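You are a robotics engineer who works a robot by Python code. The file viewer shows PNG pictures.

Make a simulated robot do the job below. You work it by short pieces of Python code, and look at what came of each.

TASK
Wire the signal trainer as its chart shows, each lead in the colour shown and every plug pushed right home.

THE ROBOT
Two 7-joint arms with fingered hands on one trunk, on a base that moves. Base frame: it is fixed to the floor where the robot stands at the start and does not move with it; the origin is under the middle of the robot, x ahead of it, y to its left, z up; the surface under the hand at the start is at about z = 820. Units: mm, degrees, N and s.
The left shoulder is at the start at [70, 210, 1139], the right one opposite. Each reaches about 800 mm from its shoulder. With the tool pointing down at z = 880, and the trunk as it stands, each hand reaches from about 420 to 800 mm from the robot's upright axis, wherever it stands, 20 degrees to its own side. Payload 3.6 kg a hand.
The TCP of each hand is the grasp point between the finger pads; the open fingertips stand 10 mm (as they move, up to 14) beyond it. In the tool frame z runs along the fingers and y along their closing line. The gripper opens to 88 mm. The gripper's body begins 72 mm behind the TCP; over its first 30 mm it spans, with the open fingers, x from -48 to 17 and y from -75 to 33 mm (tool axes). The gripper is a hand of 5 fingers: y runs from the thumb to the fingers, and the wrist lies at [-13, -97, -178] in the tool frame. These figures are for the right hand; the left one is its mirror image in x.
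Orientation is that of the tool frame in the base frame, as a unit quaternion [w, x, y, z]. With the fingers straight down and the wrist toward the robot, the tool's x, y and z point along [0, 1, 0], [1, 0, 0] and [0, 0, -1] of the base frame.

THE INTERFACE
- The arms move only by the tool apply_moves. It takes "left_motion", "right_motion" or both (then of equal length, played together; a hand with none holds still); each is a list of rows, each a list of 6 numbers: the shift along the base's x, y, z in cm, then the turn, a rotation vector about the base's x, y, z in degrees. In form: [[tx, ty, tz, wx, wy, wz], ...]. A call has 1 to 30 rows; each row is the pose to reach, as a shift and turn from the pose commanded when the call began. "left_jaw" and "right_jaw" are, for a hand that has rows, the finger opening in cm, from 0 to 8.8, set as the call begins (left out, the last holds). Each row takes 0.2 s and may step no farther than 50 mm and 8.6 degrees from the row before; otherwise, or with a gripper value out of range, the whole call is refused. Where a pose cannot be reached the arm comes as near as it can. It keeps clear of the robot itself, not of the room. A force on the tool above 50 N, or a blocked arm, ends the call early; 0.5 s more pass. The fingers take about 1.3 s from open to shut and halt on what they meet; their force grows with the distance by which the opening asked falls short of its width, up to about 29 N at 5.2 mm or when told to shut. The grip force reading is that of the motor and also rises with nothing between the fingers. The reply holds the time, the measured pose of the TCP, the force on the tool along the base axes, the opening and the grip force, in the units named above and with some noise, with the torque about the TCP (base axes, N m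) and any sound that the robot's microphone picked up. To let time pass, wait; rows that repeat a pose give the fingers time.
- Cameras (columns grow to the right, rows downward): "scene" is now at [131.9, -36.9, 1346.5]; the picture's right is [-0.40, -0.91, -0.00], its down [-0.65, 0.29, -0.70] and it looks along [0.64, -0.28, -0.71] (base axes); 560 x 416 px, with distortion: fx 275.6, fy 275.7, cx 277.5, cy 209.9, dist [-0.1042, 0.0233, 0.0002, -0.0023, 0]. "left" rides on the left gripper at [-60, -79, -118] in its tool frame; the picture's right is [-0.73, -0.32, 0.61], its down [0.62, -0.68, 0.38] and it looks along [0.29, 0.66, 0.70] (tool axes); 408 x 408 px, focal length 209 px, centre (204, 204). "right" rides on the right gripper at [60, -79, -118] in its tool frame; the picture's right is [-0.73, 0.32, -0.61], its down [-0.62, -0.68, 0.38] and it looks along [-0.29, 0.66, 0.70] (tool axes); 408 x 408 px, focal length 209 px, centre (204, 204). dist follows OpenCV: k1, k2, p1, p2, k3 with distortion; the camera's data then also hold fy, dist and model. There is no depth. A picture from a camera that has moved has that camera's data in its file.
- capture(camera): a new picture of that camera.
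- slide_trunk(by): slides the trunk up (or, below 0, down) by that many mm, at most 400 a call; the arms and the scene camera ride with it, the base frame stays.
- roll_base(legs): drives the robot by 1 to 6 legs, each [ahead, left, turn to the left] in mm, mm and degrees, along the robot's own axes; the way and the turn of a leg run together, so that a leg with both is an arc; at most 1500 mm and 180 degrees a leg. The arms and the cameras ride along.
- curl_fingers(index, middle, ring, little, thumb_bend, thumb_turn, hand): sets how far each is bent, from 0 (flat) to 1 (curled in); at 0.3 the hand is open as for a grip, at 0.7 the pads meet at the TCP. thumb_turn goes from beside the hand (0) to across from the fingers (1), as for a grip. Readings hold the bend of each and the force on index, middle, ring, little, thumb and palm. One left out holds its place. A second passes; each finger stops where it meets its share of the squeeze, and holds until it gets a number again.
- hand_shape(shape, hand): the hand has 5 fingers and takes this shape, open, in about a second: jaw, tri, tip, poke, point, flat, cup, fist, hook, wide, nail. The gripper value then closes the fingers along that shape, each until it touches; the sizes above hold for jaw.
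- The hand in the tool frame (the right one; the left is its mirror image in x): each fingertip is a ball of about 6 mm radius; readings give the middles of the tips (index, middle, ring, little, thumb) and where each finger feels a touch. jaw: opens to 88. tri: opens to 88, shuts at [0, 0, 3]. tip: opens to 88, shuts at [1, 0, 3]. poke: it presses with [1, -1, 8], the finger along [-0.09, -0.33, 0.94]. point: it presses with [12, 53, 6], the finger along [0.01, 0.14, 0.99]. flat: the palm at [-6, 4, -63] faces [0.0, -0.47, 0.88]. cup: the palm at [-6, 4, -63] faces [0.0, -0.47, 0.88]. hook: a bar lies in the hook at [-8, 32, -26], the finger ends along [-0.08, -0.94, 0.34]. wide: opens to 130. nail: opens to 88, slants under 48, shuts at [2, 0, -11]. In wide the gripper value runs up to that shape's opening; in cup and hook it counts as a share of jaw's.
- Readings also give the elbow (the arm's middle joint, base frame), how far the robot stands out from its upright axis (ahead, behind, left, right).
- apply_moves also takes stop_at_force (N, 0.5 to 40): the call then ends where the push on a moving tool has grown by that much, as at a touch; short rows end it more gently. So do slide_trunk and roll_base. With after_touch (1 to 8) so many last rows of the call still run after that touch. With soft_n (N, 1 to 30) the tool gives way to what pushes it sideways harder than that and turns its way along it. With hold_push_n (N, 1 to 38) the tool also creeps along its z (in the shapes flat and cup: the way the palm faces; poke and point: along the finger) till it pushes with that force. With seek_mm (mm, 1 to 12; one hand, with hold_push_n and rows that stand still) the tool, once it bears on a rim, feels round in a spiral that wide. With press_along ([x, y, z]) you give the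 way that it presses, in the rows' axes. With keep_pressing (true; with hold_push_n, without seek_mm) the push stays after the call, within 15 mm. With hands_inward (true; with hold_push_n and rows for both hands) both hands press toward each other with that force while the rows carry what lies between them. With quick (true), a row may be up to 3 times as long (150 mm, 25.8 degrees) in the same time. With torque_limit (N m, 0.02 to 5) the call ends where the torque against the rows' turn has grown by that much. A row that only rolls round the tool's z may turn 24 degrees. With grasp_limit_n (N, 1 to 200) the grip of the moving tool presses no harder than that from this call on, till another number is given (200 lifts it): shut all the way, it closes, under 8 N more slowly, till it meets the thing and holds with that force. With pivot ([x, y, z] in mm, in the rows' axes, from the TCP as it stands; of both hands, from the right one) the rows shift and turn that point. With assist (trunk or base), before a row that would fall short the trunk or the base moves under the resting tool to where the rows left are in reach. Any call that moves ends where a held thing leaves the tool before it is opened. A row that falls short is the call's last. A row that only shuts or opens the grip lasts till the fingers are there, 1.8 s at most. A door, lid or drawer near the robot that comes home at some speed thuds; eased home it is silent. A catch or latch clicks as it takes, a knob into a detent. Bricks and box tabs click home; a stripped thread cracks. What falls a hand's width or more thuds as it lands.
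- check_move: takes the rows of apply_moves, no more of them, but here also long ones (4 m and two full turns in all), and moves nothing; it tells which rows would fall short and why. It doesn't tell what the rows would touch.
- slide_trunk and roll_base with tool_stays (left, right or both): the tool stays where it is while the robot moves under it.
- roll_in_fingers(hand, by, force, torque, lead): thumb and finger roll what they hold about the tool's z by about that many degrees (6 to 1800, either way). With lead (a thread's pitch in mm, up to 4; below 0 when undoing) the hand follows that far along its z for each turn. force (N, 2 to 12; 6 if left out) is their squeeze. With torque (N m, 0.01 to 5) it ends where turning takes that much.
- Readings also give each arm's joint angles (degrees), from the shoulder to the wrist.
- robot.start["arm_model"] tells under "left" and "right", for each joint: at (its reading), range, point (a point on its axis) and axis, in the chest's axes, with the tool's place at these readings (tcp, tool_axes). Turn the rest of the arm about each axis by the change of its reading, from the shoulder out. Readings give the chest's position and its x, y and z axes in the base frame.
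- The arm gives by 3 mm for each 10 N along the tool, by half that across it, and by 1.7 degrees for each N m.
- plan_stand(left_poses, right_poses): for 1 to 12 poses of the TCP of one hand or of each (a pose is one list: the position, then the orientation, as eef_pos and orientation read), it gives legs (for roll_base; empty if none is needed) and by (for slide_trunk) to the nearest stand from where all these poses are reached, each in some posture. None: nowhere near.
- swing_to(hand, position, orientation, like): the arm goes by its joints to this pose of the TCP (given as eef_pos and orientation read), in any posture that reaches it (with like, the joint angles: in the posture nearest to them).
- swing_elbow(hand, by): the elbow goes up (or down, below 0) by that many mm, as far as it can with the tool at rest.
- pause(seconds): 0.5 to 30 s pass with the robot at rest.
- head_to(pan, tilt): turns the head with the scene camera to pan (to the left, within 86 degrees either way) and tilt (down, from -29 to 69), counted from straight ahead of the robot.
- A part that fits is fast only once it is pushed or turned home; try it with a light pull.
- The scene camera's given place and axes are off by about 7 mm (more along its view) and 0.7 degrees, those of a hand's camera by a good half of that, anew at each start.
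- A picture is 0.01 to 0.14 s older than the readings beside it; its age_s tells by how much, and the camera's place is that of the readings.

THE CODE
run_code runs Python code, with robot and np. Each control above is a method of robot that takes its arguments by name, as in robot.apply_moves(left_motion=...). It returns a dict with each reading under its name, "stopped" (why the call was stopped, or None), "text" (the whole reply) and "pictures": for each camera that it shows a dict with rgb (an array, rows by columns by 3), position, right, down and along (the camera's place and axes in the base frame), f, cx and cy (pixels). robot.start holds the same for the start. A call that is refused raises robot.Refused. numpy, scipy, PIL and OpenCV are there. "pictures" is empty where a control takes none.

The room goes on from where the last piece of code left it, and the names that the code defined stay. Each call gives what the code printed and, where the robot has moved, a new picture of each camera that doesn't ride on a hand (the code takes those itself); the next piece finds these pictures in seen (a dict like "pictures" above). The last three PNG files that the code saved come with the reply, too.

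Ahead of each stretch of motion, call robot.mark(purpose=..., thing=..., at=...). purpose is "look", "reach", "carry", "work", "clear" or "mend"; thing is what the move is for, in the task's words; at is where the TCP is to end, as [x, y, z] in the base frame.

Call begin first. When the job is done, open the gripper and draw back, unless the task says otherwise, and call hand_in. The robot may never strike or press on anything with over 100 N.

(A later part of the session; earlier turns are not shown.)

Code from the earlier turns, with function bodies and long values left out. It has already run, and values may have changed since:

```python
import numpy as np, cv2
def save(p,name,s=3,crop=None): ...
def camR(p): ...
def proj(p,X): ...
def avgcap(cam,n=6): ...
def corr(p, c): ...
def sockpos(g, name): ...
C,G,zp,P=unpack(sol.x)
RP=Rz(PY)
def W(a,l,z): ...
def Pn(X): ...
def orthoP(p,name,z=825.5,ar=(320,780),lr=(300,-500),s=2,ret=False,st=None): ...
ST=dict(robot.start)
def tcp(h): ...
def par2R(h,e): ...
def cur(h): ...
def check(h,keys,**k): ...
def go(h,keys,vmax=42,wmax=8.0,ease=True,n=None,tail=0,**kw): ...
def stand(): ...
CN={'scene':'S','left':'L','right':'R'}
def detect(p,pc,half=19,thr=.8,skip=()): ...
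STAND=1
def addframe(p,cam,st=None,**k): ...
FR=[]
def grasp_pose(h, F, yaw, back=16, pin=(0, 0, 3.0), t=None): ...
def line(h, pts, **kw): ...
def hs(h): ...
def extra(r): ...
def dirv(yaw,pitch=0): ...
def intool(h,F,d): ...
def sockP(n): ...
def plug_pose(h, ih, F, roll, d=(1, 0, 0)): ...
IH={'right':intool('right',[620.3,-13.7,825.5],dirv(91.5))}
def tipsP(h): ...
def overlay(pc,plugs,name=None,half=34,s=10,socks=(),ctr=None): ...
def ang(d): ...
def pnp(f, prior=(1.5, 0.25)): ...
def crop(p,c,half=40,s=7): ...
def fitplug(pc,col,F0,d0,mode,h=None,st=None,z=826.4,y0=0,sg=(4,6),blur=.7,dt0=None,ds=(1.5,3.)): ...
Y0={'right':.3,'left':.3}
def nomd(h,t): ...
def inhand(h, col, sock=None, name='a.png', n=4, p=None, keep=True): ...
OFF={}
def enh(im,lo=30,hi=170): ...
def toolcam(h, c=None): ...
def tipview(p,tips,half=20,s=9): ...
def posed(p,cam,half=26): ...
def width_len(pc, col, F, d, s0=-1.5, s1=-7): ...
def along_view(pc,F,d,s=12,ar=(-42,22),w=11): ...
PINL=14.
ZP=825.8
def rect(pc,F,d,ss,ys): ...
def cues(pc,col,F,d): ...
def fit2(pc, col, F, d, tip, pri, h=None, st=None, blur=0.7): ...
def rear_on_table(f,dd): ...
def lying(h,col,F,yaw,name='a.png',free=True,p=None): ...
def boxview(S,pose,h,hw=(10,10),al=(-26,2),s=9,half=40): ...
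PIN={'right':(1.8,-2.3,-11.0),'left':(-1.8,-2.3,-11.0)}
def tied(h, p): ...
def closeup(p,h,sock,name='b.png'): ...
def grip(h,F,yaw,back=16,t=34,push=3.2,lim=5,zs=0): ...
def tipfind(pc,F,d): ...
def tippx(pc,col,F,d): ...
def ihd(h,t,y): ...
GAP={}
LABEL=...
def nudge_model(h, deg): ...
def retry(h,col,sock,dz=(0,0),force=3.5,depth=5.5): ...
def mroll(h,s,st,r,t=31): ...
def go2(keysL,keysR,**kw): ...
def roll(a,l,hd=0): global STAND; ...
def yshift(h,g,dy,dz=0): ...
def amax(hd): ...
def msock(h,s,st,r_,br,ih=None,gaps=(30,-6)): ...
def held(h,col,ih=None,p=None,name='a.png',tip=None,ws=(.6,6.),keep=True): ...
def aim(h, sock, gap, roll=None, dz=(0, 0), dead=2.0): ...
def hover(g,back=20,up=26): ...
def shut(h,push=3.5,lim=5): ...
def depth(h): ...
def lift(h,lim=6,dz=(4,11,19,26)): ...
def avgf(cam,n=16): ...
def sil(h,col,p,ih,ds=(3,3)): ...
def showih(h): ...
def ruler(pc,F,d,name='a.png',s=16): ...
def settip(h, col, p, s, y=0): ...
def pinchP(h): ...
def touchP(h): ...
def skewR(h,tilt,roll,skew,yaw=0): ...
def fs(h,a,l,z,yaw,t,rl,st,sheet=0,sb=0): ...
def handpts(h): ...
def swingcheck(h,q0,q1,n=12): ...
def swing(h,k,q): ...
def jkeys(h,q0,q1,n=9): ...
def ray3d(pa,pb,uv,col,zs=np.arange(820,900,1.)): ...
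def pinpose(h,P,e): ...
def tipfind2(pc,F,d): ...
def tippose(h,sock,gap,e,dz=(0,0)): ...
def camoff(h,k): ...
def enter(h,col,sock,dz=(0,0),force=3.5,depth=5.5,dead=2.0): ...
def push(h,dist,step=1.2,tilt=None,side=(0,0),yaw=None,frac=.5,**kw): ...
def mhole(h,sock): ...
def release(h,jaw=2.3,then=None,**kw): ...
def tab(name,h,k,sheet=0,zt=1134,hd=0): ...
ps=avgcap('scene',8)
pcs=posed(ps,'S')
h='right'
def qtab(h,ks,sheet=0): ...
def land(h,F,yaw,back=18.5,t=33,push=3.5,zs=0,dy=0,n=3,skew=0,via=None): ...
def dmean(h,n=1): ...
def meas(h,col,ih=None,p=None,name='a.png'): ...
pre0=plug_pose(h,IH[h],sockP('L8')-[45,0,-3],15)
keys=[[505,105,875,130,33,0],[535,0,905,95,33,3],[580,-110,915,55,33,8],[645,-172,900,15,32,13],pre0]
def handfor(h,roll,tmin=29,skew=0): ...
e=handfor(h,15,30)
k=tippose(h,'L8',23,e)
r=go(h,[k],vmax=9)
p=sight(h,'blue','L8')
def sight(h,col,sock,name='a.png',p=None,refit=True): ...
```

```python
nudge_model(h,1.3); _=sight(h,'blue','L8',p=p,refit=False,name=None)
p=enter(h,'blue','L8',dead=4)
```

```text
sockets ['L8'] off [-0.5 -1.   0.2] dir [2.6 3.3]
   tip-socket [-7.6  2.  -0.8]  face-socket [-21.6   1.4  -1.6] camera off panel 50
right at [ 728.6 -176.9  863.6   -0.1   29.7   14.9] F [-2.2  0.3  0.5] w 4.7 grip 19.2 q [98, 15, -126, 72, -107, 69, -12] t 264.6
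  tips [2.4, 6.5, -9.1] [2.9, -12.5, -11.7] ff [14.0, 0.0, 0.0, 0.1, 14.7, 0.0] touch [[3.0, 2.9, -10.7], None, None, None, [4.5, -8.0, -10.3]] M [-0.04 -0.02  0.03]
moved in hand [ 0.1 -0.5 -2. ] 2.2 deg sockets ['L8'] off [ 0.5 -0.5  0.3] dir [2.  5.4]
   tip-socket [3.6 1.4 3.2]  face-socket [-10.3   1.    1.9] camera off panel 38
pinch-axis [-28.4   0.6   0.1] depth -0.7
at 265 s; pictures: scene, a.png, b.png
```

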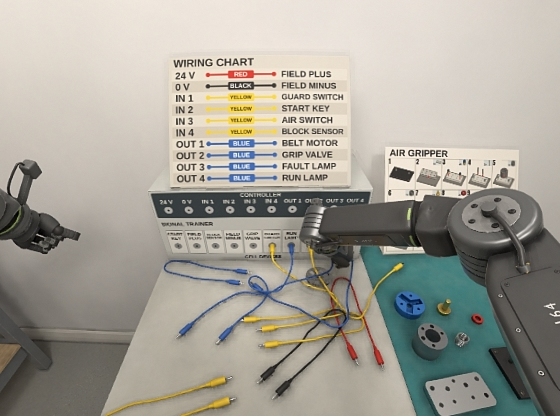

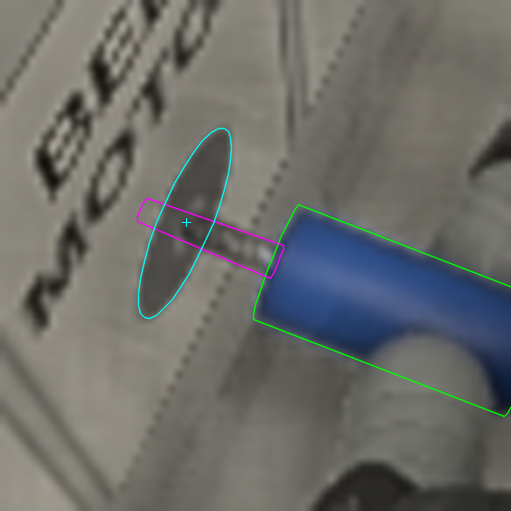

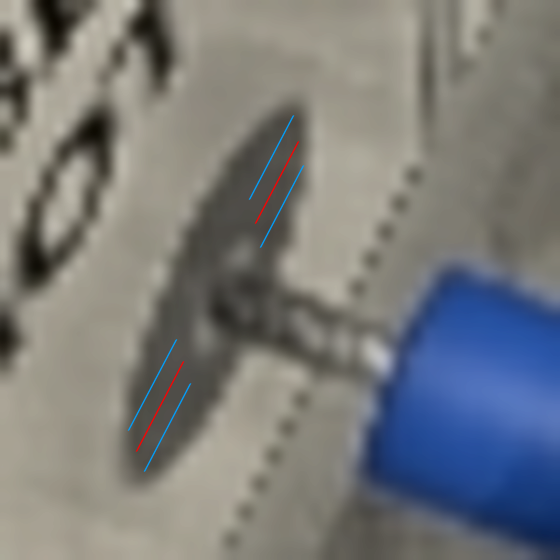

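```python
def home(h,col,sock,tilt=None,dyaw=0,side=4.5,extra_=9,grip=24,fix=(0,0),force=27):
    c=cur(h); T=np.array(ST[h+'_fingertips']); pm=(T[0]+T[4])/2; P0=pinchP(h); g=-GAP[h][0]; f=Pn(ST[h+'_contact_force'])
    e=c[3:].copy(); e[0]+=dyaw
    if tilt is not None: e[1]=tilt
    yv=Pn(par2R(h,e)[:,1]); yv[0]=0; yv/=np.linalg.norm(yv); lat=np.array([0,f[1]*.4+fix[0],f[2]*.4+fix[1]])
    d1=max(g-7.0,0.5); pts=[]; n1=3 if (d1>2 or abs(e-c[3:]).max()>2) else 1
    for u in np.arange(1,n1+1)/n1:
        ee=c[3:]+(e-c[3:])*u; pts.append(np.r_[P0+[d1*u,0,0]+lat*u-Pn(par2R(h,ee)@pm),ee])
    D=min(g,7.0)+extra_; n=int(np.ceil(D/2.0))
    for u in np.arange(1,n+1)/n:
        pts.append(np.r_[P0+[d1+D*u,0,0]+lat-yv*side*min(1,D*u/11)-Pn(par2R(h,e)@pm),e])
    robot.mark(purpose='work',thing=col+' plug home into '+LABEL[sock],at=list(W(*(c[:3]+[g+3,0,0]))))
    r=line(h,pts,stop_at_force=force,grasp_limit_n=grip); hs(h); extra(r); print('M at hole',mhole(h,sock))
    p=sight(h,col,sock); closeup(p,h,sock); print('pinch-axis',(pinchP(h)-sockP(sock)-OFF[h]).round(1),depth(h)); return 'snap' in r['text']
ok=home(h,'blue','L8',tilt=32,dyaw=-2)
```

```text
right at [ 742.4 -176.3  864.3   -2.4   32.2   14.9] F [-18.3  -2.5  -2.1] w 4.7 grip 23.5 q [96, 13, -125, 66, -108, 69, -11] t 267.2
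  tips [2.6, 7.2, -9.3] [1.0, -9.8, -13.2] ff [25.0, 0.0, 0.0, 0.0, 22.4, 0.0] touch [[3.2, 5.5, -10.2], None, None, None, [1.4, -7.9, -11.0]] M [ 0.02 -0.13 -0.01]
  > heard: snap
M at hole [-11.  27.  38.]
moved in hand [-3.5  1.8  0.2] 5.7 deg sockets [] off [ 0.5 -0.5  0.3] dir [0.6 2.4]
   tip-socket [14.  -0.1  1.4]  face-socket [-0.  -0.3  0.8] camera off panel 28
pinch-axis [-16.3  -0.2   0.5] 0.3
at 267 s; pictures: scene, a.png, b.png
```

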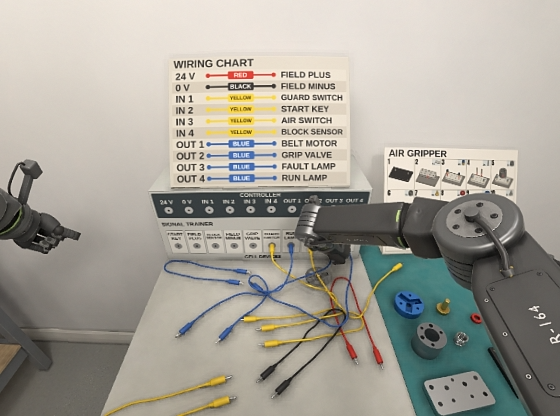

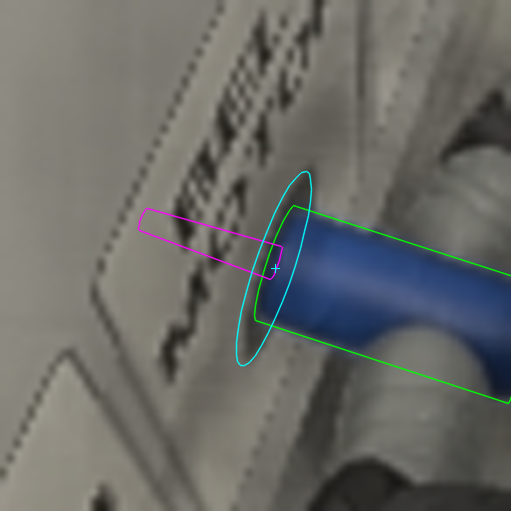

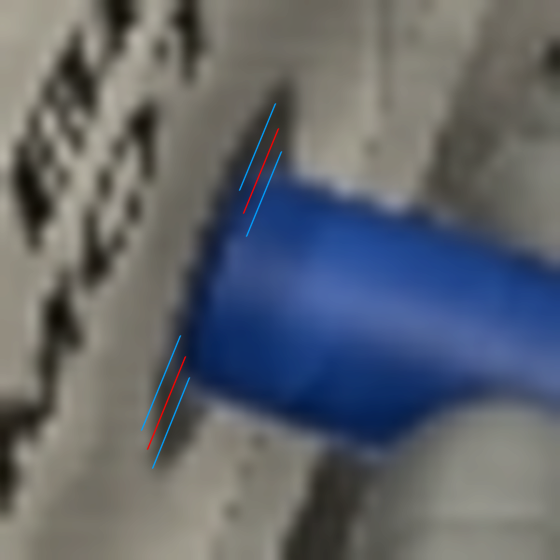

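```python
r=release(h,then=[[660,-200,950,10,33,15],[550,-330,1020,55,34,10]])
def survey(ar=(340,770),lr=(290,-400),s=1.6,name='a.png'):
    global ps,pcs
    ps=avgcap('scene',8); pcs=posed(ps,'S'); orthoP(pcs,name,ZP,ar,lr,s)
survey(); orthoP(pcs,'b.png',ZP,(480,760),(230,-120),3.1)
```

```text
right at [ 740.5 -174.3  863.4   -2.1   32.4   14.7] F [-1.5 -1.8  0.7] w 4.6 grip 23.8 q [97, 13, -126, 68, -108, 69, -9] t 268.1
right at [ 548.7 -330.8 1019.6   55.    33.8   10.2] F [ 0.   1.  -0.1] w 23.6 grip 0.1 q [130, 84, -123, 125, -106, 59, -86] t 273.2
at 273 s; pictures: scene, a.png, b.png
```

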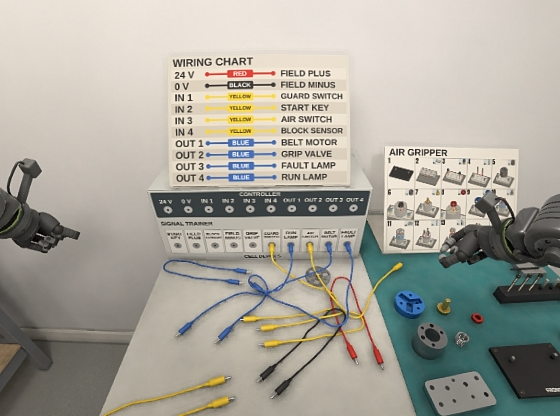

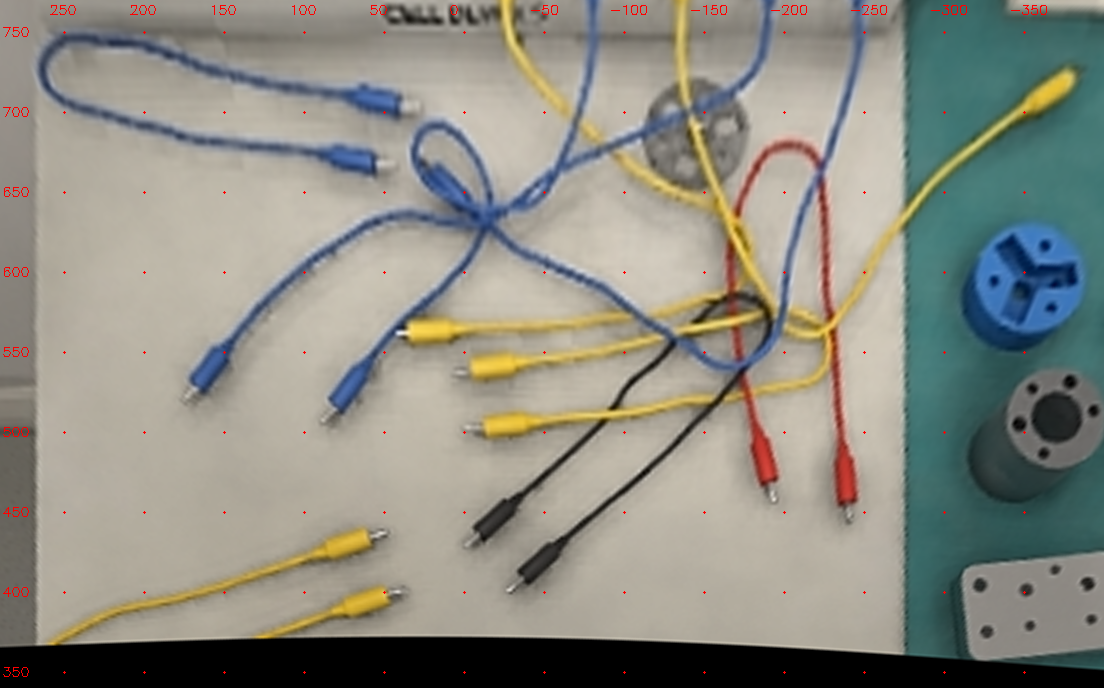

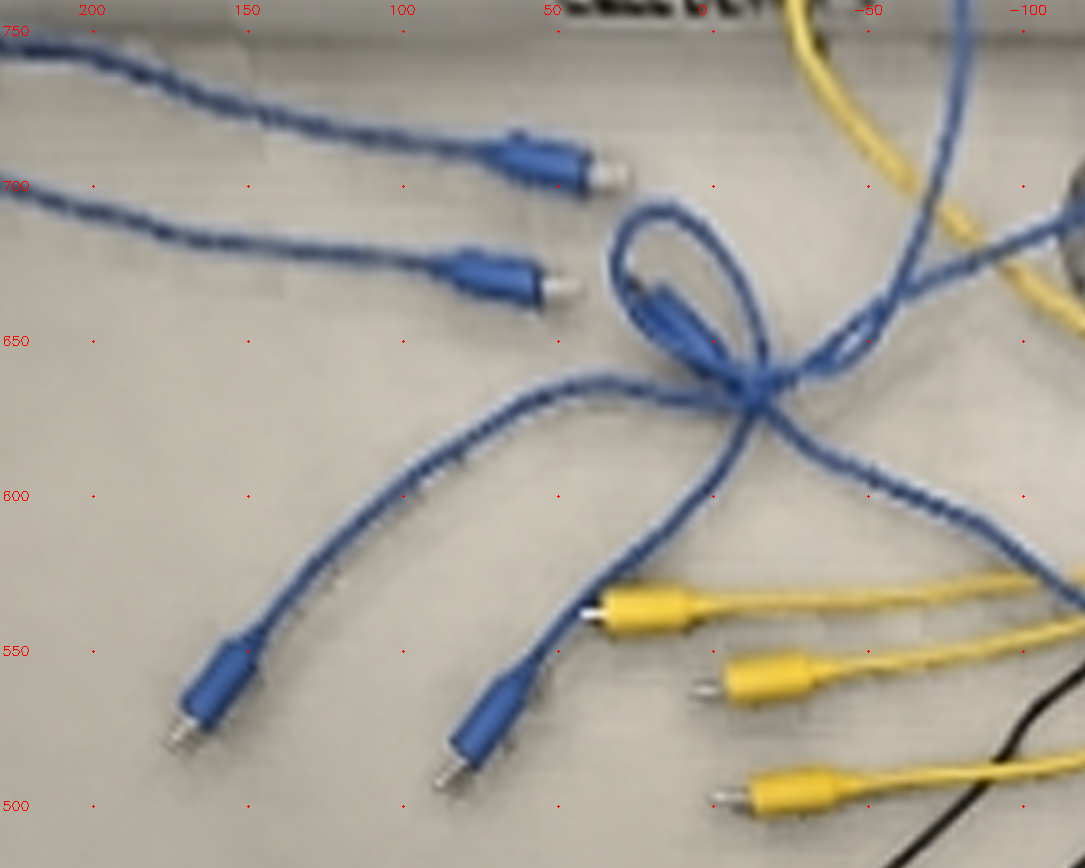

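```python
h='left'; F=np.array([667.,55]); yaw=-100
g=grasp_pose(h,[F[0],F[1],828.6],yaw,back=18.5,pin=PIN[h],t=33); hv=hover(g,20,42)
pre=plug_pose(h,(np.array(PIN[h])+18.5*ihd(h,32,0),ihd(h,32,0)),sockP('L4')-[25,0,0],35)
print('sheet 0'); qtab(h,[g,hv,[620,140,950,-100,33,0],[560,250,1000,-100,33,0],[650,70,890,-70,33,5],[650,50,890,-35,33,20],pre,pre+[36,0,0,0,0,0]])
print('sheet 1'); qtab(h,[g,hv,pre,pre+[0,0,0,0,0,20]],1)
for k in ([600,160,960,-100,33,0],[560,250,1000,-90,33,0]):
    m,q1=fs(h,*k,stand(),0); print(k); swingcheck(h,ST['left_joint angles'],q1,11)
```

```text
sheet 0
[ 672.   68.  818. -100.   33.    0.] 35 [  81.   39. -109.   81.  -90.   17. -137.]
[ 675.   88.  860. -100.   33.    0.] 30 [  81.   44. -100.   84.  -89.   25. -142.]
[ 620  140  950 -100   33    0] 34 [  86.   61.  -93.  103.  -89.   37. -138.]
[ 560  250 1000 -100   33    0] 18 [  34.   71.  -22.  109.  -84.   62. -154.]
[650  70 890 -70  33   5] 29 [  94.   43. -113.  105. -135.   44.  -60.]
[650  50 890 -35  33  20] 23 [ 105.   28. -124.  101. -120.   56.  -21.]
[714.  19. 864.  -0.  32.  35.] 23 [  99.   12. -124.   75. -101.   56.    0.]
[750.  19. 864.  -0.  32.  35.] 24 [  96.    8. -123.   62.  -96.   55.  -10.]
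sheet 1
[ 672.   68.  818. -100.   33.    0.] 54 [ 71.  41. -93.  81.  82. -25.  41.]
[ 675.   88.  860. -100.   33.    0.] 53 [ 77.  44. -94.  84.  88. -28.  38.]
[714.  19. 864.  -0.  32.  35.] 2 [ 75.  18. -85.  75.  52. -79. 169.]
[714.  19. 864.  -0.  32.  55.] 9 [ 60.  23. -62.  80.  50. -72. 162.]
[600, 160, 960, -100, 33, 0]
0.00 [ 601.  351. 1032.] [-30.  35.  20.] min z 1012 (4) max a 629
0.10 [ 638.  360. 1051.] [-52.  27.  -9.] min z 1042 (0) max a 675
0.20 [ 669.  362. 1078.] [-82.   1. -31.] min z 1069 (2) max a 697
0.30 [ 692.  353. 1112.] [-123.  -44.  -34.] min z 1079 (11) max a 709
0.40 [ 706.  327. 1147.] [-152.  -81.  -14.] min z 1064 (11) max a 715
0.50 [ 705.  281. 1174.] [-161. -109.   15.] min z 1077 (11) max a 715
0.60 [ 689.  224. 1178.] [-152. -145.   43.] min z 1095 (10) max a 697
0.70 [ 662.  170. 1153.] [-114.  154.   54.] min z 1066 (7) max a 686
0.80 [ 633.  134. 1098.] [-86. 100.  38.] min z 1026 (4) max a 681
0.90 [ 610.  130. 1027.] [-86.  66.  15.] min z 984 (4) max a 670
1.00 [600. 161. 959.] [-100.   33.    0.] min z 951 (0) max a 659
[560, 250, 1000, -90, 33, 0]
0.00 [ 601.  351. 1032.] [-30.  35.  20.] min z 1012 (4) max a 629
0.10 [ 634.  363. 1056.] [-52.  29.  -9.] min z 1047 (0) max a 671
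0.20 [ 660.  370. 1088.] [-80.   4. -33.] min z 1079 (2) max a 686
0.30 [ 676.  367. 1127.] [-122.  -42.  -38.] min z 1091 (11) max a 689
0.40 [ 681.  349. 1168.] [-152.  -82.  -19.] min z 1077 (11) max a 690
0.50 [ 672.  315. 1199.] [-161. -111.   11.] min z 1093 (11) max a 681
0.60 [ 651.  268. 1208.] [-151. -145.   39.] min z 1116 (12) max a 659
0.70 [ 622.  224. 1185.] [-115.  157.   52.] min z 1096 (7) max a 647
0.80 [ 594.  198. 1132.] [-84. 102.  37.] min z 1059 (4) max a 640
0.90 [ 573.  206. 1063.] [-80.  66.  15.] min z 1019 (4) max a 629
1.00 [559. 251. 999.] [-90.  33.   0.] min z 990 (0) max a 615
at 273 s; pictures: none, as the robot has not moved
```

```python
k=np.array([560,230,1005,-92,33,0.]); m,q1=fs(h,*k,stand(),0); print(m,q1.round())
robot.mark(purpose='reach',thing='blue lead for GRIP VALVE',at=list(W(*g[:3])))
r=swing(h,k,q1)
keys=[[640,130,920,-100,33,0],hv]
r=check(h,keys+[g,[660,72,870,-85,33,3],[660,50,885,-40,33,20],pre,pre+[36,0,0,0,0,0]])
if 'every row' in r['text']:
    r=go(h,keys,jaw=2.1)
    p=avgcap(h,4); F1,y1=lying(h,'blue',F,yaw,p=p,free=False); save(p,'b.png',2.4)
```

```text
28.122173591213055 [  50.   78.  -43.  116.  -90.   52. -137.]
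left at [ 560.1  230.1 1004.5  -92.    32.8    0.2] F [-1.   0.   0.3] w 23.2 grip 0.1 q [51, 79, -44, 116, -90, 52, -137] t 277.1
23 rows: every row is in reach
left fingertips at the last pose, as now bent (base frame): [[730.0, -163.0, 863.0], [705.0, -162.0, 890.0], [690.0, -161.0, 891.0], [680.0, -159.0, 892.0], [722.0, -190.0, 884.0]]
left at [ 674.7   86.1  860.4 -100.    33.1   -0. ] F [0.3 0.6 0.2] w 21.9 grip 0.1 q [52, 40, -55, 85, -109, 48, -147] t 279.8
flat fit [669.1  56.  825.8] [-101.3   -0. ] 0.076 -0.14
at 280 s; pictures: scene, a.png, b.png
```

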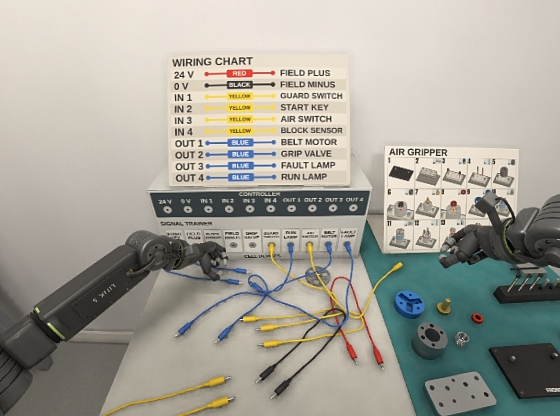

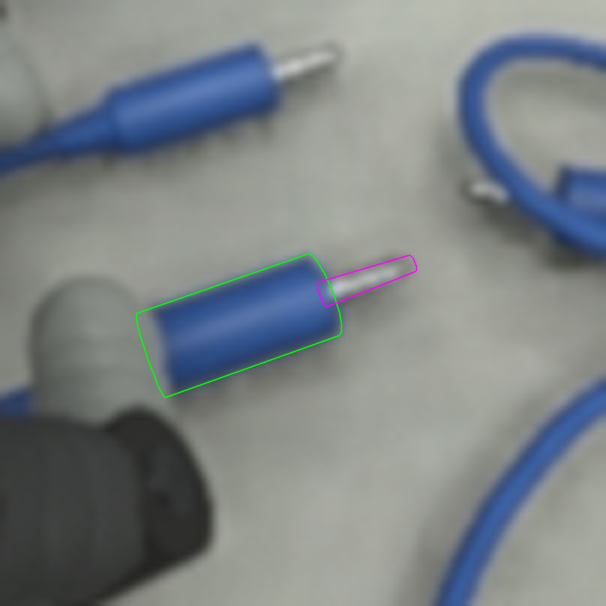

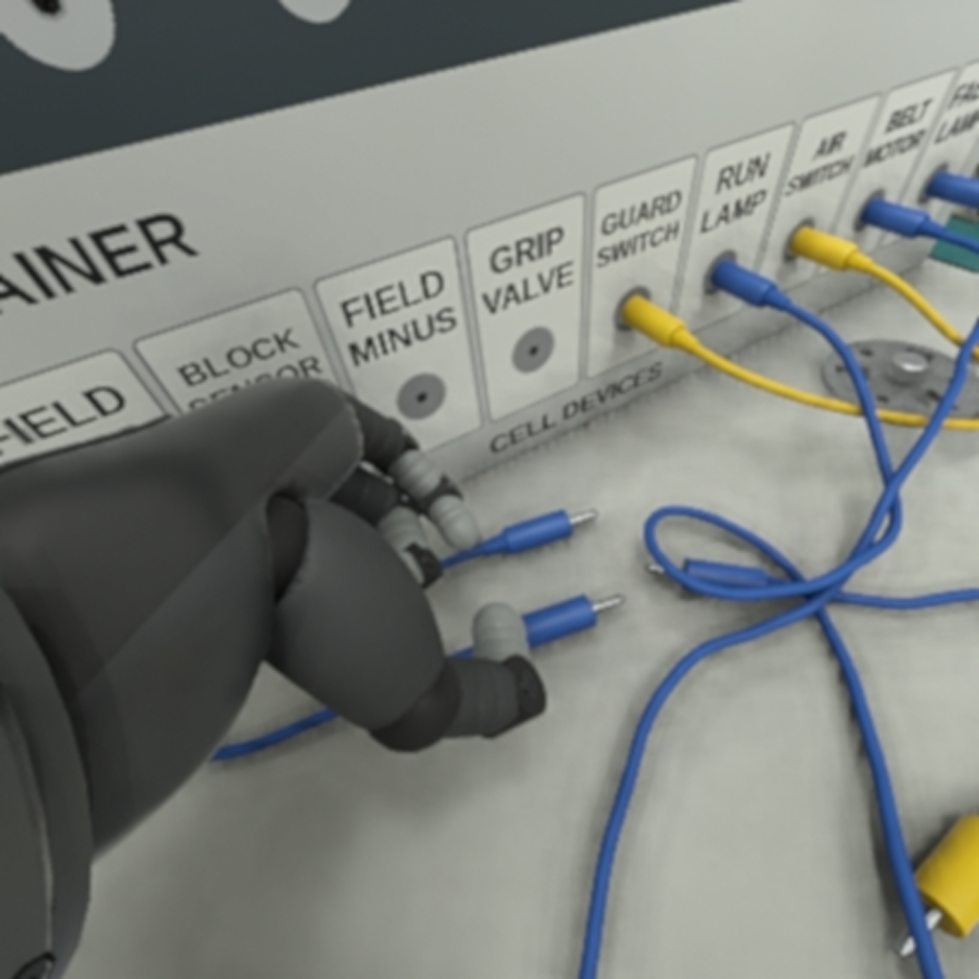

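```python
zb=land(h,F1,y1,skew=0)
if zb<828.8: shut(h); print(depth(h))
```

```text
left at [ 675.1   71.8  818.7 -101.2   32.8    0.6] F [-0.7 -0.2  0.3] w 21.9 grip 0.2 q [50, 36, -56, 80, -109, 45, -151] t 281.6
left at [ 674.6   73.1  816.1 -101.2   32.9    0.5] F [-0.4 -1.1  2.2] w 22.0 grip 0.1 q [50, 36, -57, 80, -109, 44, -151] t 282.5
  tips [-1.8, 17.2, -11.3] [-1.8, -17.4, -10.9] ff [1.6, 0.1, 0.0, 0.0, 0.7, 0.0] touch [[2.3, 14.4, -5.9], None, None, None, [2.1, -19.7, -5.5]] M [-0.01 -0.01  0.  ]
  ballsP [array([692.4,  74.3, 826.4]), array([658.4,  80.8, 826.4])] touchP [array([689.7,  75.4, 819.7]), array([656.2,  81.6, 819.7])]
left at [ 674.4   72.5  815.1 -101.2   32.7    0.5] F [1.6 0.  2.4] w 8.8 grip 5.1 q [50, 36, -57, 80, -109, 44, -151] t 283.8
  tips [-3.4, 8.0, -11.1] [-1.8, -12.7, -12.0] ff [5.0, 0.1, 0.2, 0.0, 4.3, 0.1] touch [[-2.3, 6.1, -10.5], None, None, None, [-1.6, -8.8, -11.0]] M [ 0.02 -0.03  0.01]
  ballsP [array([683. ,  74. , 826.2]), array([663. ,  79.8, 826.3])] touchP [array([681.2,  75. , 825.1]), array([666.8,  78.7, 825.3])]
1.0
at 284 s; pictures: scene
```

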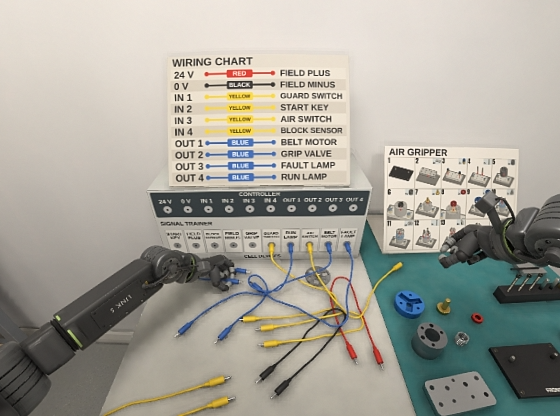

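```python
robot.mark(purpose='carry',thing='blue plug to GRIP VALVE',at=list(W(*pre[:3])))
lift(h,lim=6,dz=(4,11,18))
T=np.array(ST[h+'_fingertips']); pm=(T[0]+T[4])/2; ih=(pm+19.5*ihd(h,30,-3),ihd(h,30,-3))
pre0=plug_pose(h,ih,sockP('L4')-[42,0,-2],30); print(pre0.round(1))
keys=[[660,78,865,-85,33,3],[648,62,888,-45,33,16],[672,32,876,-8,31,27],pre0]
r=check(h,keys+[pre0+[52,0,-2,0,4,0]])
if 'every row' in r['text'] and depth(h)<1.6:
    r=go(h,keys,jaw=0,grasp_limit_n=19,vmax=30); hs(h); print(depth(h))
    p=meas(h,'blue',ih=ih); save(p,'b.png',2.4)
```

```text
left at [ 674.7   71.3  833.8 -101.1   32.7    0.7] F [-0.2  0.1 -0.4] w 6.4 grip 3.0 q [51, 37, -56, 82, -109, 46, -149] t 285.0
  tips [-3.4, 8.4, -9.9] [-1.9, -13.6, -10.9] ff [2.8, 0.0, 0.0, 0.1, 2.8, 0.0] touch [[-3.1, 4.0, -9.8], None, None, None, [-1.9, -7.6, -10.5]] M [-0.01  0.01 -0.02]
  shallow by 0.3
[694.8  20.6 865.7   3.5  28.3  29.9]
16 rows: every row is in reach
left fingertips at the last pose, as now bent (base frame): [[724.0, -168.0, 867.0], [697.0, -159.0, 894.0], [682.0, -159.0, 893.0], [672.0, -158.0, 893.0], [719.0, -185.0, 878.0]]
left at [695.3  20.2 865.1   3.3  28.8  29.9] F [-0.4 -0.7 -0.7] w 5.3 grip 8.5 q [86, 17, -100, 78, -117, 79, -4] t 288.6
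  tips [-2.7, 6.7, -10.0] [-1.8, -12.2, -11.9] ff [9.0, 0.0, 0.1, 0.1, 8.8, 0.0] touch [[-3.5, 4.3, -9.4], None, None, None, [-1.3, -8.0, -9.9]] M [ 0.02  0.01 -0.01]
1.0
tip reads 13.6; in tool [-20.   -3.   -0.5] tilt 31.6 yaw -1.5 back 20.6 axis-pinch [-0.2  0.3 -0.3] th 10.1
at 289 s; pictures: scene, a.png, b.png
```

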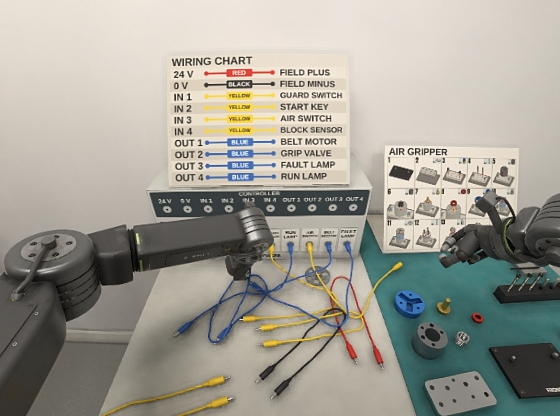

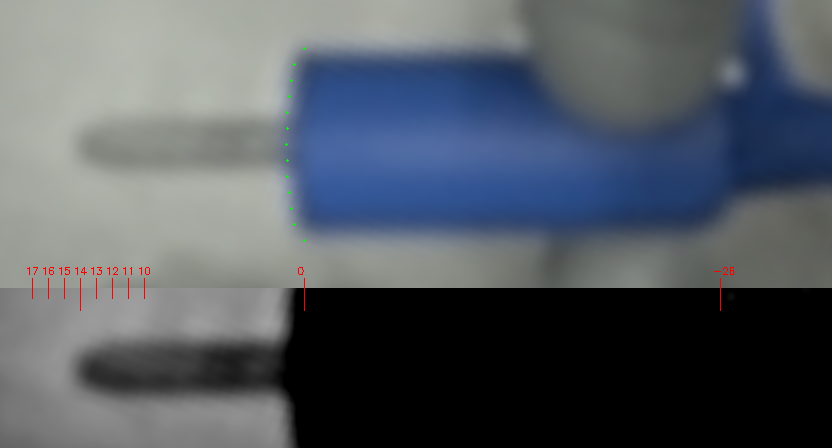

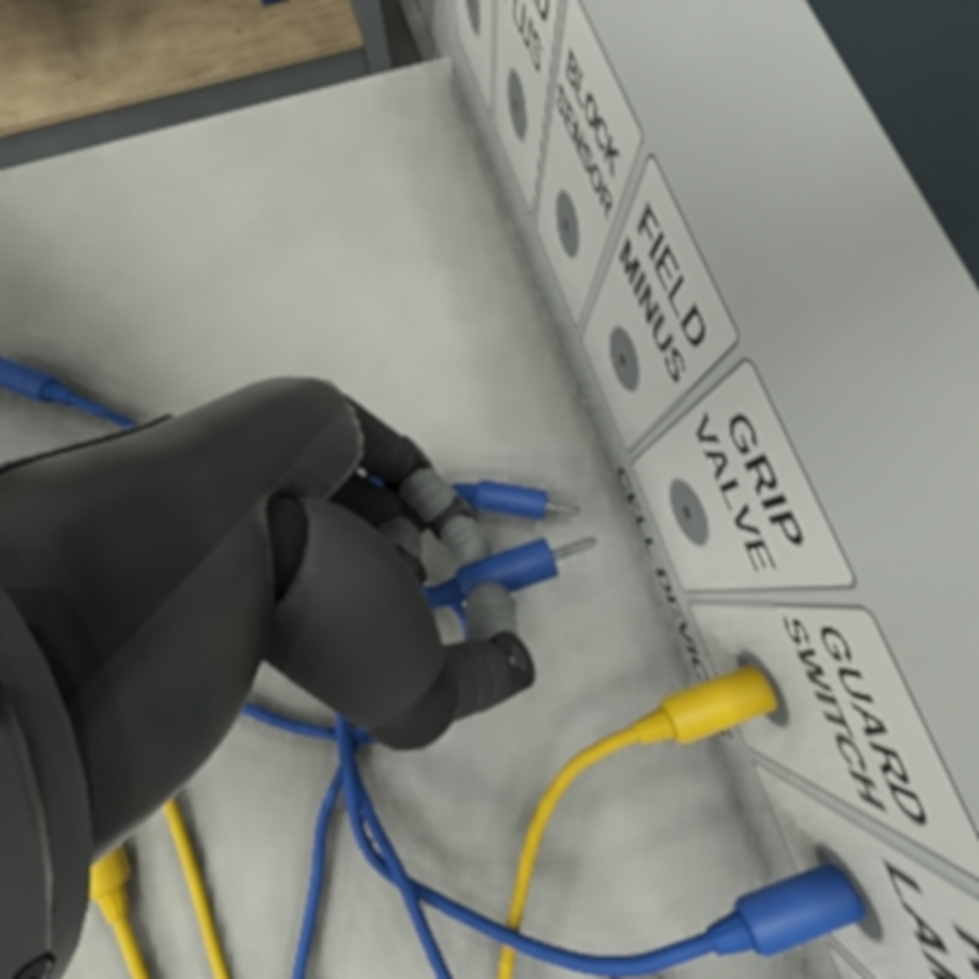

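```python
def lineup(h,col,sock,roll,p,tmin=30,skew=0):
    _=sight(h,col,sock,p=p,refit=False,name=None)
    e=handfor(h,roll,tmin,skew); k=tippose(h,sock,23,e); print(k.round(1),ang(par2R(h,e)@IH[h][1]),'camera off at 4 mm in %.0f'%camoff(h,tippose(h,sock,10,e)))
    r=go(h,[k],vmax=9); hs(h)
    ih0=IH[h]; p=sight(h,col,sock); return p,ih0
p,ih0=lineup(h,'blue','L4',30,p)
```

```text
sockets ['L1', 'L2', 'L3', 'L4'] off [ 1.2 -0.2  0.3] dir [ 0.6 -1.7]
   tip-socket [-28.2   0.7   0.6]  face-socket [-42.2   0.5   1. ] camera off panel 63
[714.9  19.9 863.6   1.7  30.8  30. ] [0. 0.] camera off at 4 mm in 36
left at [714.7  20.2 863.4   1.5  30.8  29.9] F [ 0.4  0.6 -0.7] w 5.3 grip 8.6 q [90, 15, -108, 73, -113, 72, -4] t 290.4
  tips [-2.7, 6.7, -10.0] [-1.8, -12.2, -11.9] ff [8.1, 0.0, 0.1, 0.0, 8.2, 0.0] touch [[-2.7, 4.2, -9.5], None, None, None, [-1.8, -8.3, -10.9]] M [-0.    0.01  0.01]
moved in hand [ 0.1 -0.   0.2] 0.2 deg sockets ['L1', 'L2', 'L3', 'L4'] off [ 1.2  0.3 -0.4] dir [-0.3 -0.2]
   tip-socket [-9.2 -0.5  0.3]  face-socket [-23.2  -0.4   0.3] camera off panel 48
at 290 s; pictures: scene, a.png
```

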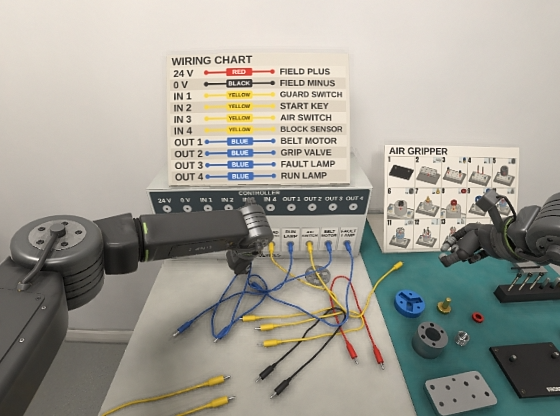

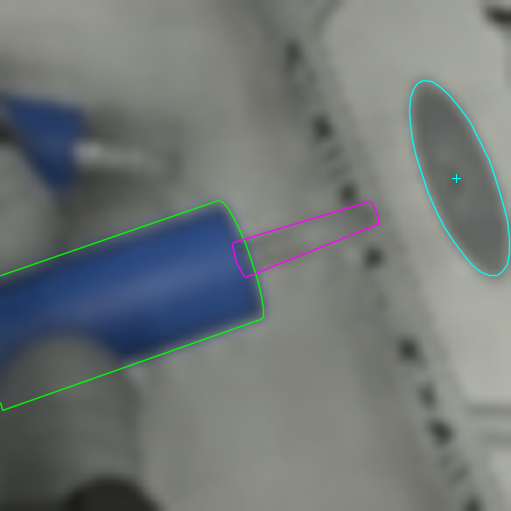

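```python
p=enter(h,'blue','L4',dead=4)
if GAP[h][0]>-11.6: ok=home(h,'blue','L4',tilt=32.5,dyaw=2)
```

```text
STOPPED: stopped in row 12 (left hand): the force on the tool changed by as much as was asked; the commanded pose now lies on the row's line, as far along as the tool got
left at [726.1  21.6 862.3   1.6  30.7  29.8] F [-2.1 -0.1  0. ] w 4.8 grip 16.2 q [90, 12, -110, 68, -110, 69, -6] t 293.9
  tips [-4.3, 7.0, -10.0] [-1.8, -12.2, -11.9] ff [14.4, 0.0, 0.0, 0.0, 14.2, 0.1] touch [[-3.1, 4.2, -9.0], None, None, None, [-3.4, -7.8, -8.4]] M [ 0.02 -0.   -0.01]
  > stopped in row 12 (left hand): the force on the tool changed by as much as was asked; the commanded pose now lies on the row's line, as far along as the tool got
moved in hand [0.7 0.2 0.7] 2.2 deg sockets ['L1', 'L2', 'L3', 'L4'] off [-0.1  0.7 -1.8] dir [-1.3 -2.1]
   tip-socket [ 3.3 -0.1 -0.8]  face-socket [-10.7   0.2  -0.3] camera off panel 35
pinch-axis [-30.5   0.6   0.9] depth 1.8
left at [740.3  19.3 865.5   3.8  32.4  29.7] F [-18.7   2.7   0.7] w 5.7 grip 24.3 q [89, 9, -110, 62, -110, 69, -6] t 296.6
  tips [-3.5, 8.2, -11.4] [-0.1, -10.2, -12.7] ff [25.9, 0.1, 0.1, 0.0, 23.2, 0.0] touch [[-2.4, 5.3, -8.7], None, None, None, [-1.9, -7.2, -10.4]] M [-0.03 -0.11  0.1 ]
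  > heard: snap
M at hole [-16.  22. -24.]
moved in hand [ 2.6  1.6 -1.3] 1.1 deg sockets ['L1', 'L2'] off [0.2 1.1 0.1] dir [ 1.2 -1.7]
   tip-socket [13.9 -0.2 -0.1]  face-socket [-0.1 -0.5  0.3] camera off panel 25
pinch-axis [-18.7  -0.8   1.6] 1.9
at 297 s; pictures: scene, a.png, b.png
```

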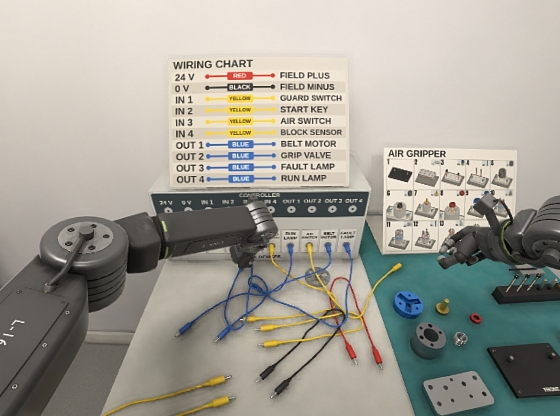

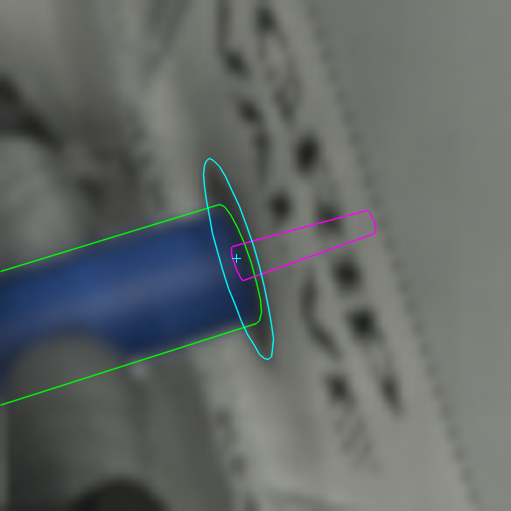

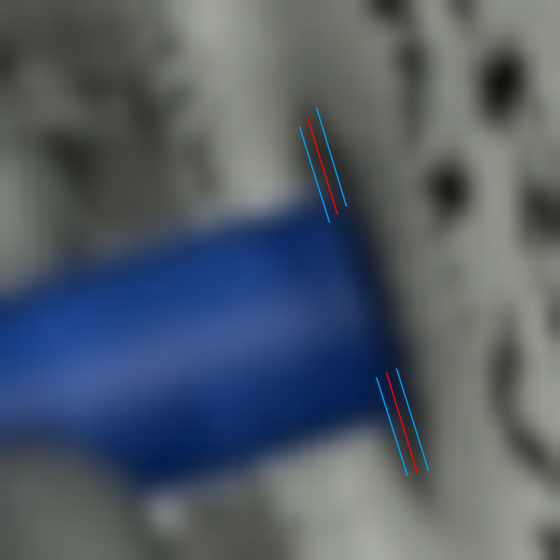

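```python
r=release(h,jaw=2.1,then=[[675,80,900,-20,33,8]])
p=avgcap(h,6); save(p,'b.png',2.4); addframe(p,'L',thr=.93,half=22); pc=corr(p,C['L']); orthoP(pc,'c.png',ZP,(560,760),(140,-80),4.5)
survey()
```

```text
left at [738.4  19.7 866.    3.6  32.4  29.8] F [ 0.6  2.2 -0.6] w 4.5 grip 21.6 q [90, 10, -110, 64, -110, 69, -5] t 297.9
left at [674.6  78.  899.8 -20.   33.    8.1] F [-0.3 -0.2  0.4] w 22.3 grip 0.1 q [105, 22, -125, 97, -122, 72, -10] t 301.6
at 302 s; pictures: scene, b.png, c.png, a.png
```

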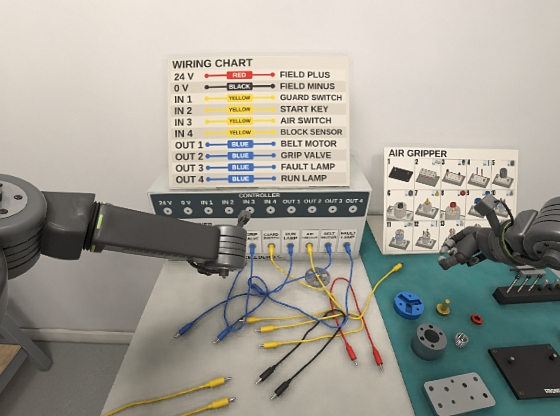

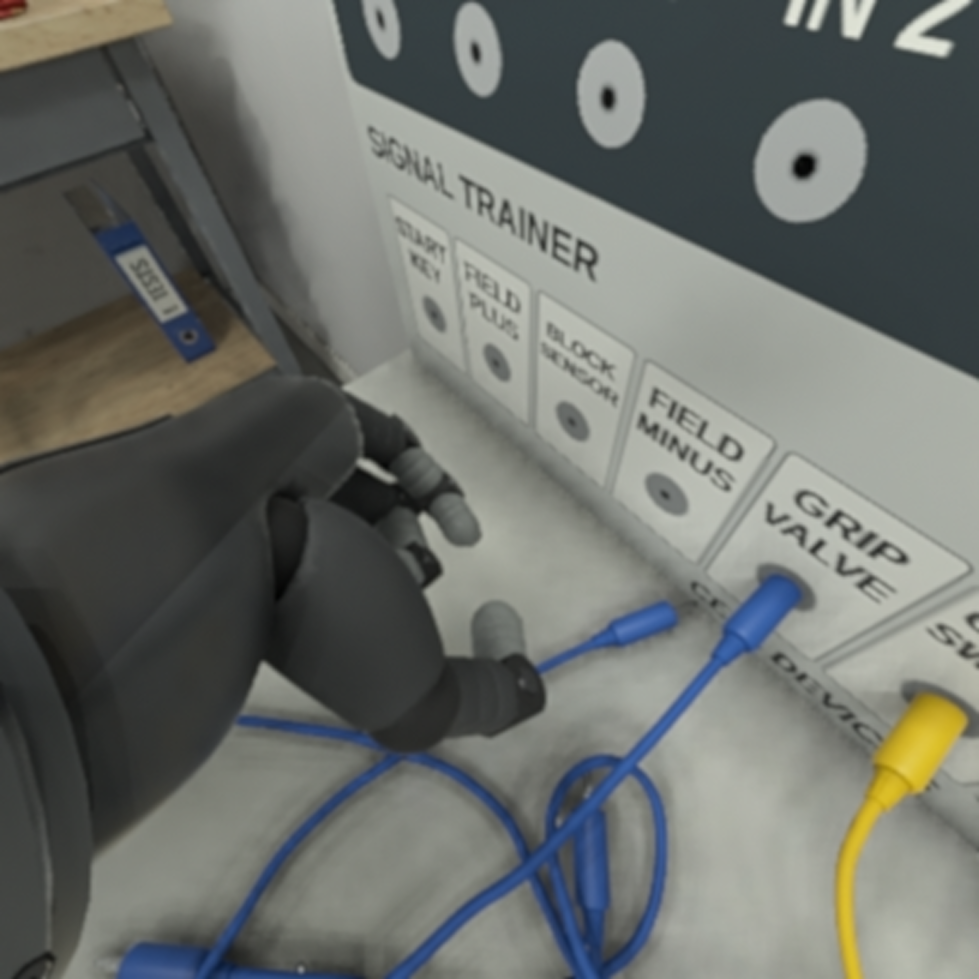

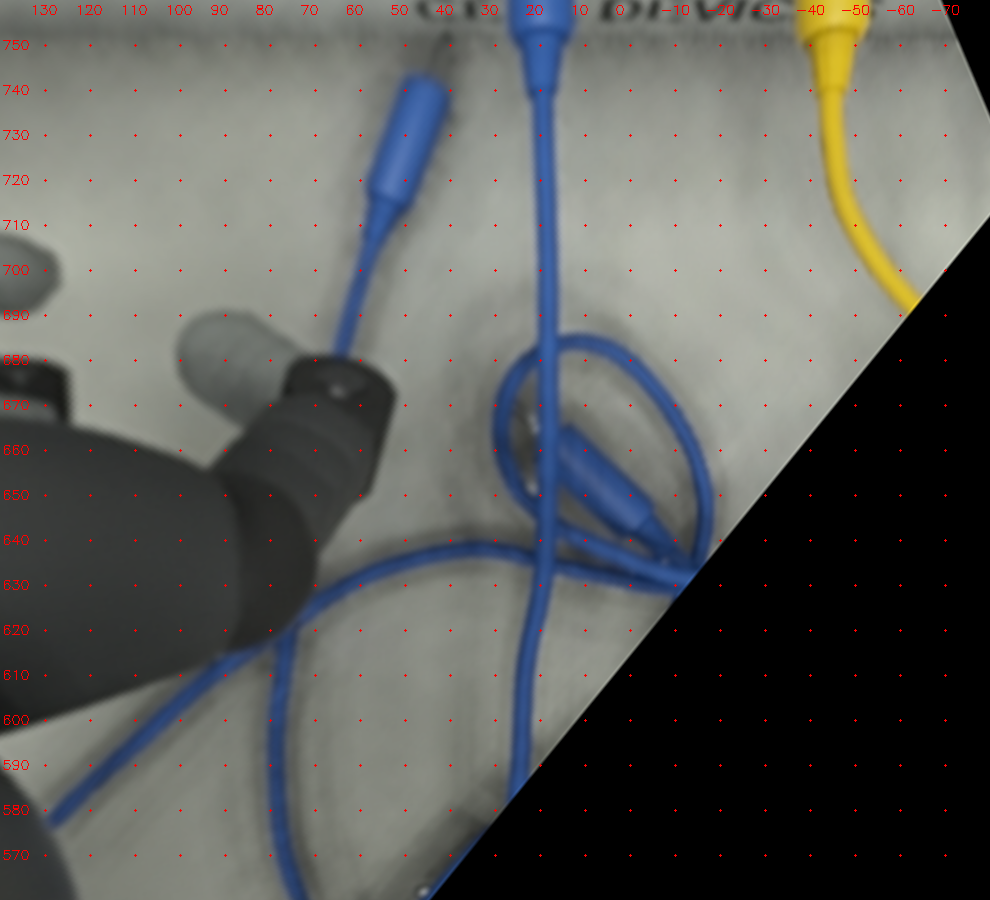

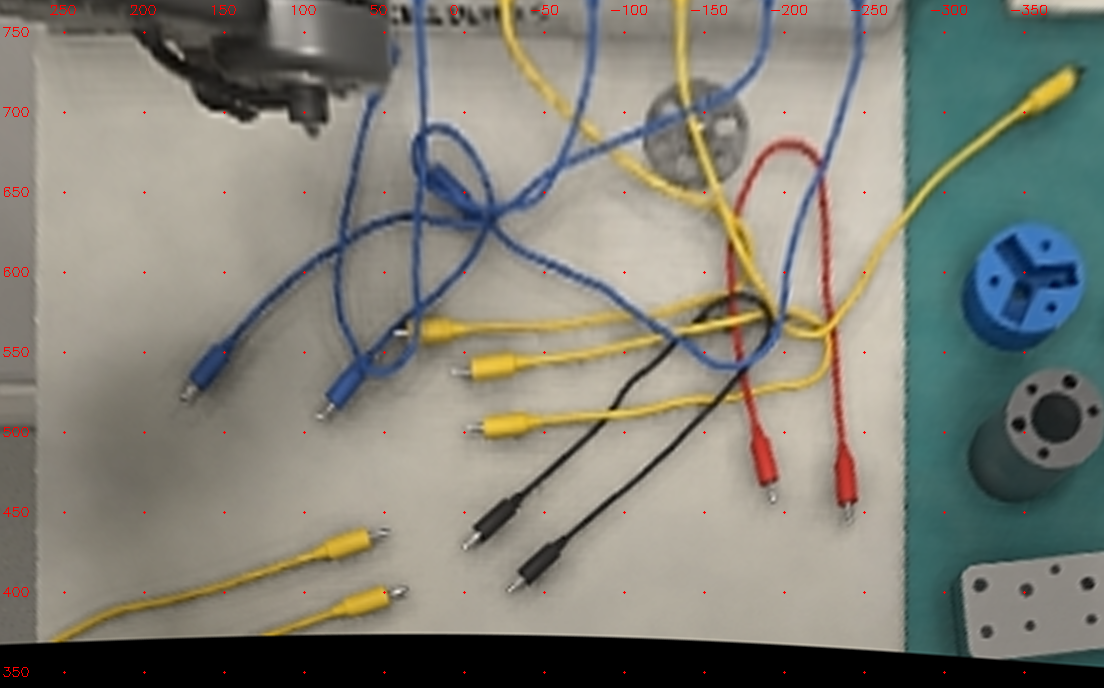

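```python
F1,y1=lying(h,'blue',[740,44],-20,p=p,free=False,name=None)
d_=dirv(y1); S=np.r_[F1[:2],0]-39*d_; print(S)
e=[-17,31,0]; yv=Pn(par2R(h,e)[:,1])
def at_(dy,z,db=0): return pinpose(h,[*(S+yv*dy-db*d_)[:2],z],e)
keys=[at_(34,868,14),at_(19,843,3),at_(6,834),at_(5,828.5)]
sw=[at_(5,828.5)+[-2*u,44*u,0,5*u,0,0] for u in np.linspace(0,1,7)[1:]]
r=check(h,keys+sw[-1:]+[sw[-1]+[24,0,0,0,2,0]])
if 'every row' in r['text']:
    robot.mark(purpose='work',thing='slide the blue plug out from under its neighbour',at=list(W(*sw[-1][:3])))
    r=go(h,keys,vmax=14); hs(h); tipsP(h)
    c=cur(h); r=line(h,[c,c]+[c+(k-keys[-1]) for k in sw],hold_push_n=2,press_along=[0,0,-1]); hs(h); tipsP(h)
    p=avgcap(h,6); save(p,'b.png',2.4); pc=corr(p,C['L']); orthoP(pc,'c.png',ZP,(640,760),(160,0),5.5)
```

```text
flat fit [740.2  45.2 825.8] [-19.8  -0. ] 0.089 0.11
[703.52  58.36   0.  ]
6 rows: every row is in reach
left fingertips at the last pose, as now bent (base frame): [[737.0, -77.0, 828.0], [707.0, -84.0, 847.0], [691.0, -79.0, 846.0], [681.0, -75.0, 844.0], [720.0, -107.0, 829.0]]
left at [708.7  62.7 819.  -17.1  31.2  -0.1] F [0.2 0.4 1.7] w 22.3 grip 0.0 q [92, 8, -128, 75, -125, 73, -11] t 304.0
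  tips [-1.2, 17.0, -9.9] [-2.2, -16.1, -11.7] ff [0.0, 0.0, 0.0, 0.0, 0.1, 0.0] touch None M [-0.    0.01 -0.02]
  ballsP [array([709.8,  80.2, 828.1]), array([700. ,  48.6, 830.1])] touchP []
left at [706.4 106.3 816.1 -12.2  31.1  -0. ] F [-0.4 -1.3  3.1] w 21.3 grip 0.0 q [92, 13, -129, 77, -125, 74, -9] t 306.2
  tips [-1.2, 17.0, -9.9] [-1.6, -16.8, -10.8] ff [0.5, 0.1, 0.0, 0.0, 2.9, 0.0] touch [[2.2, 13.0, -5.3], None, None, None, [2.5, -16.7, -5.2]] M [-0.03  0.01  0.01]
  ballsP [array([706. , 123.8, 825.2]), array([698.8,  90.8, 826.2])] touchP [array([704.6, 120. , 819.5]), array([698.2,  91. , 819.3])]
at 306 s; pictures: scene, b.png, c.png
```

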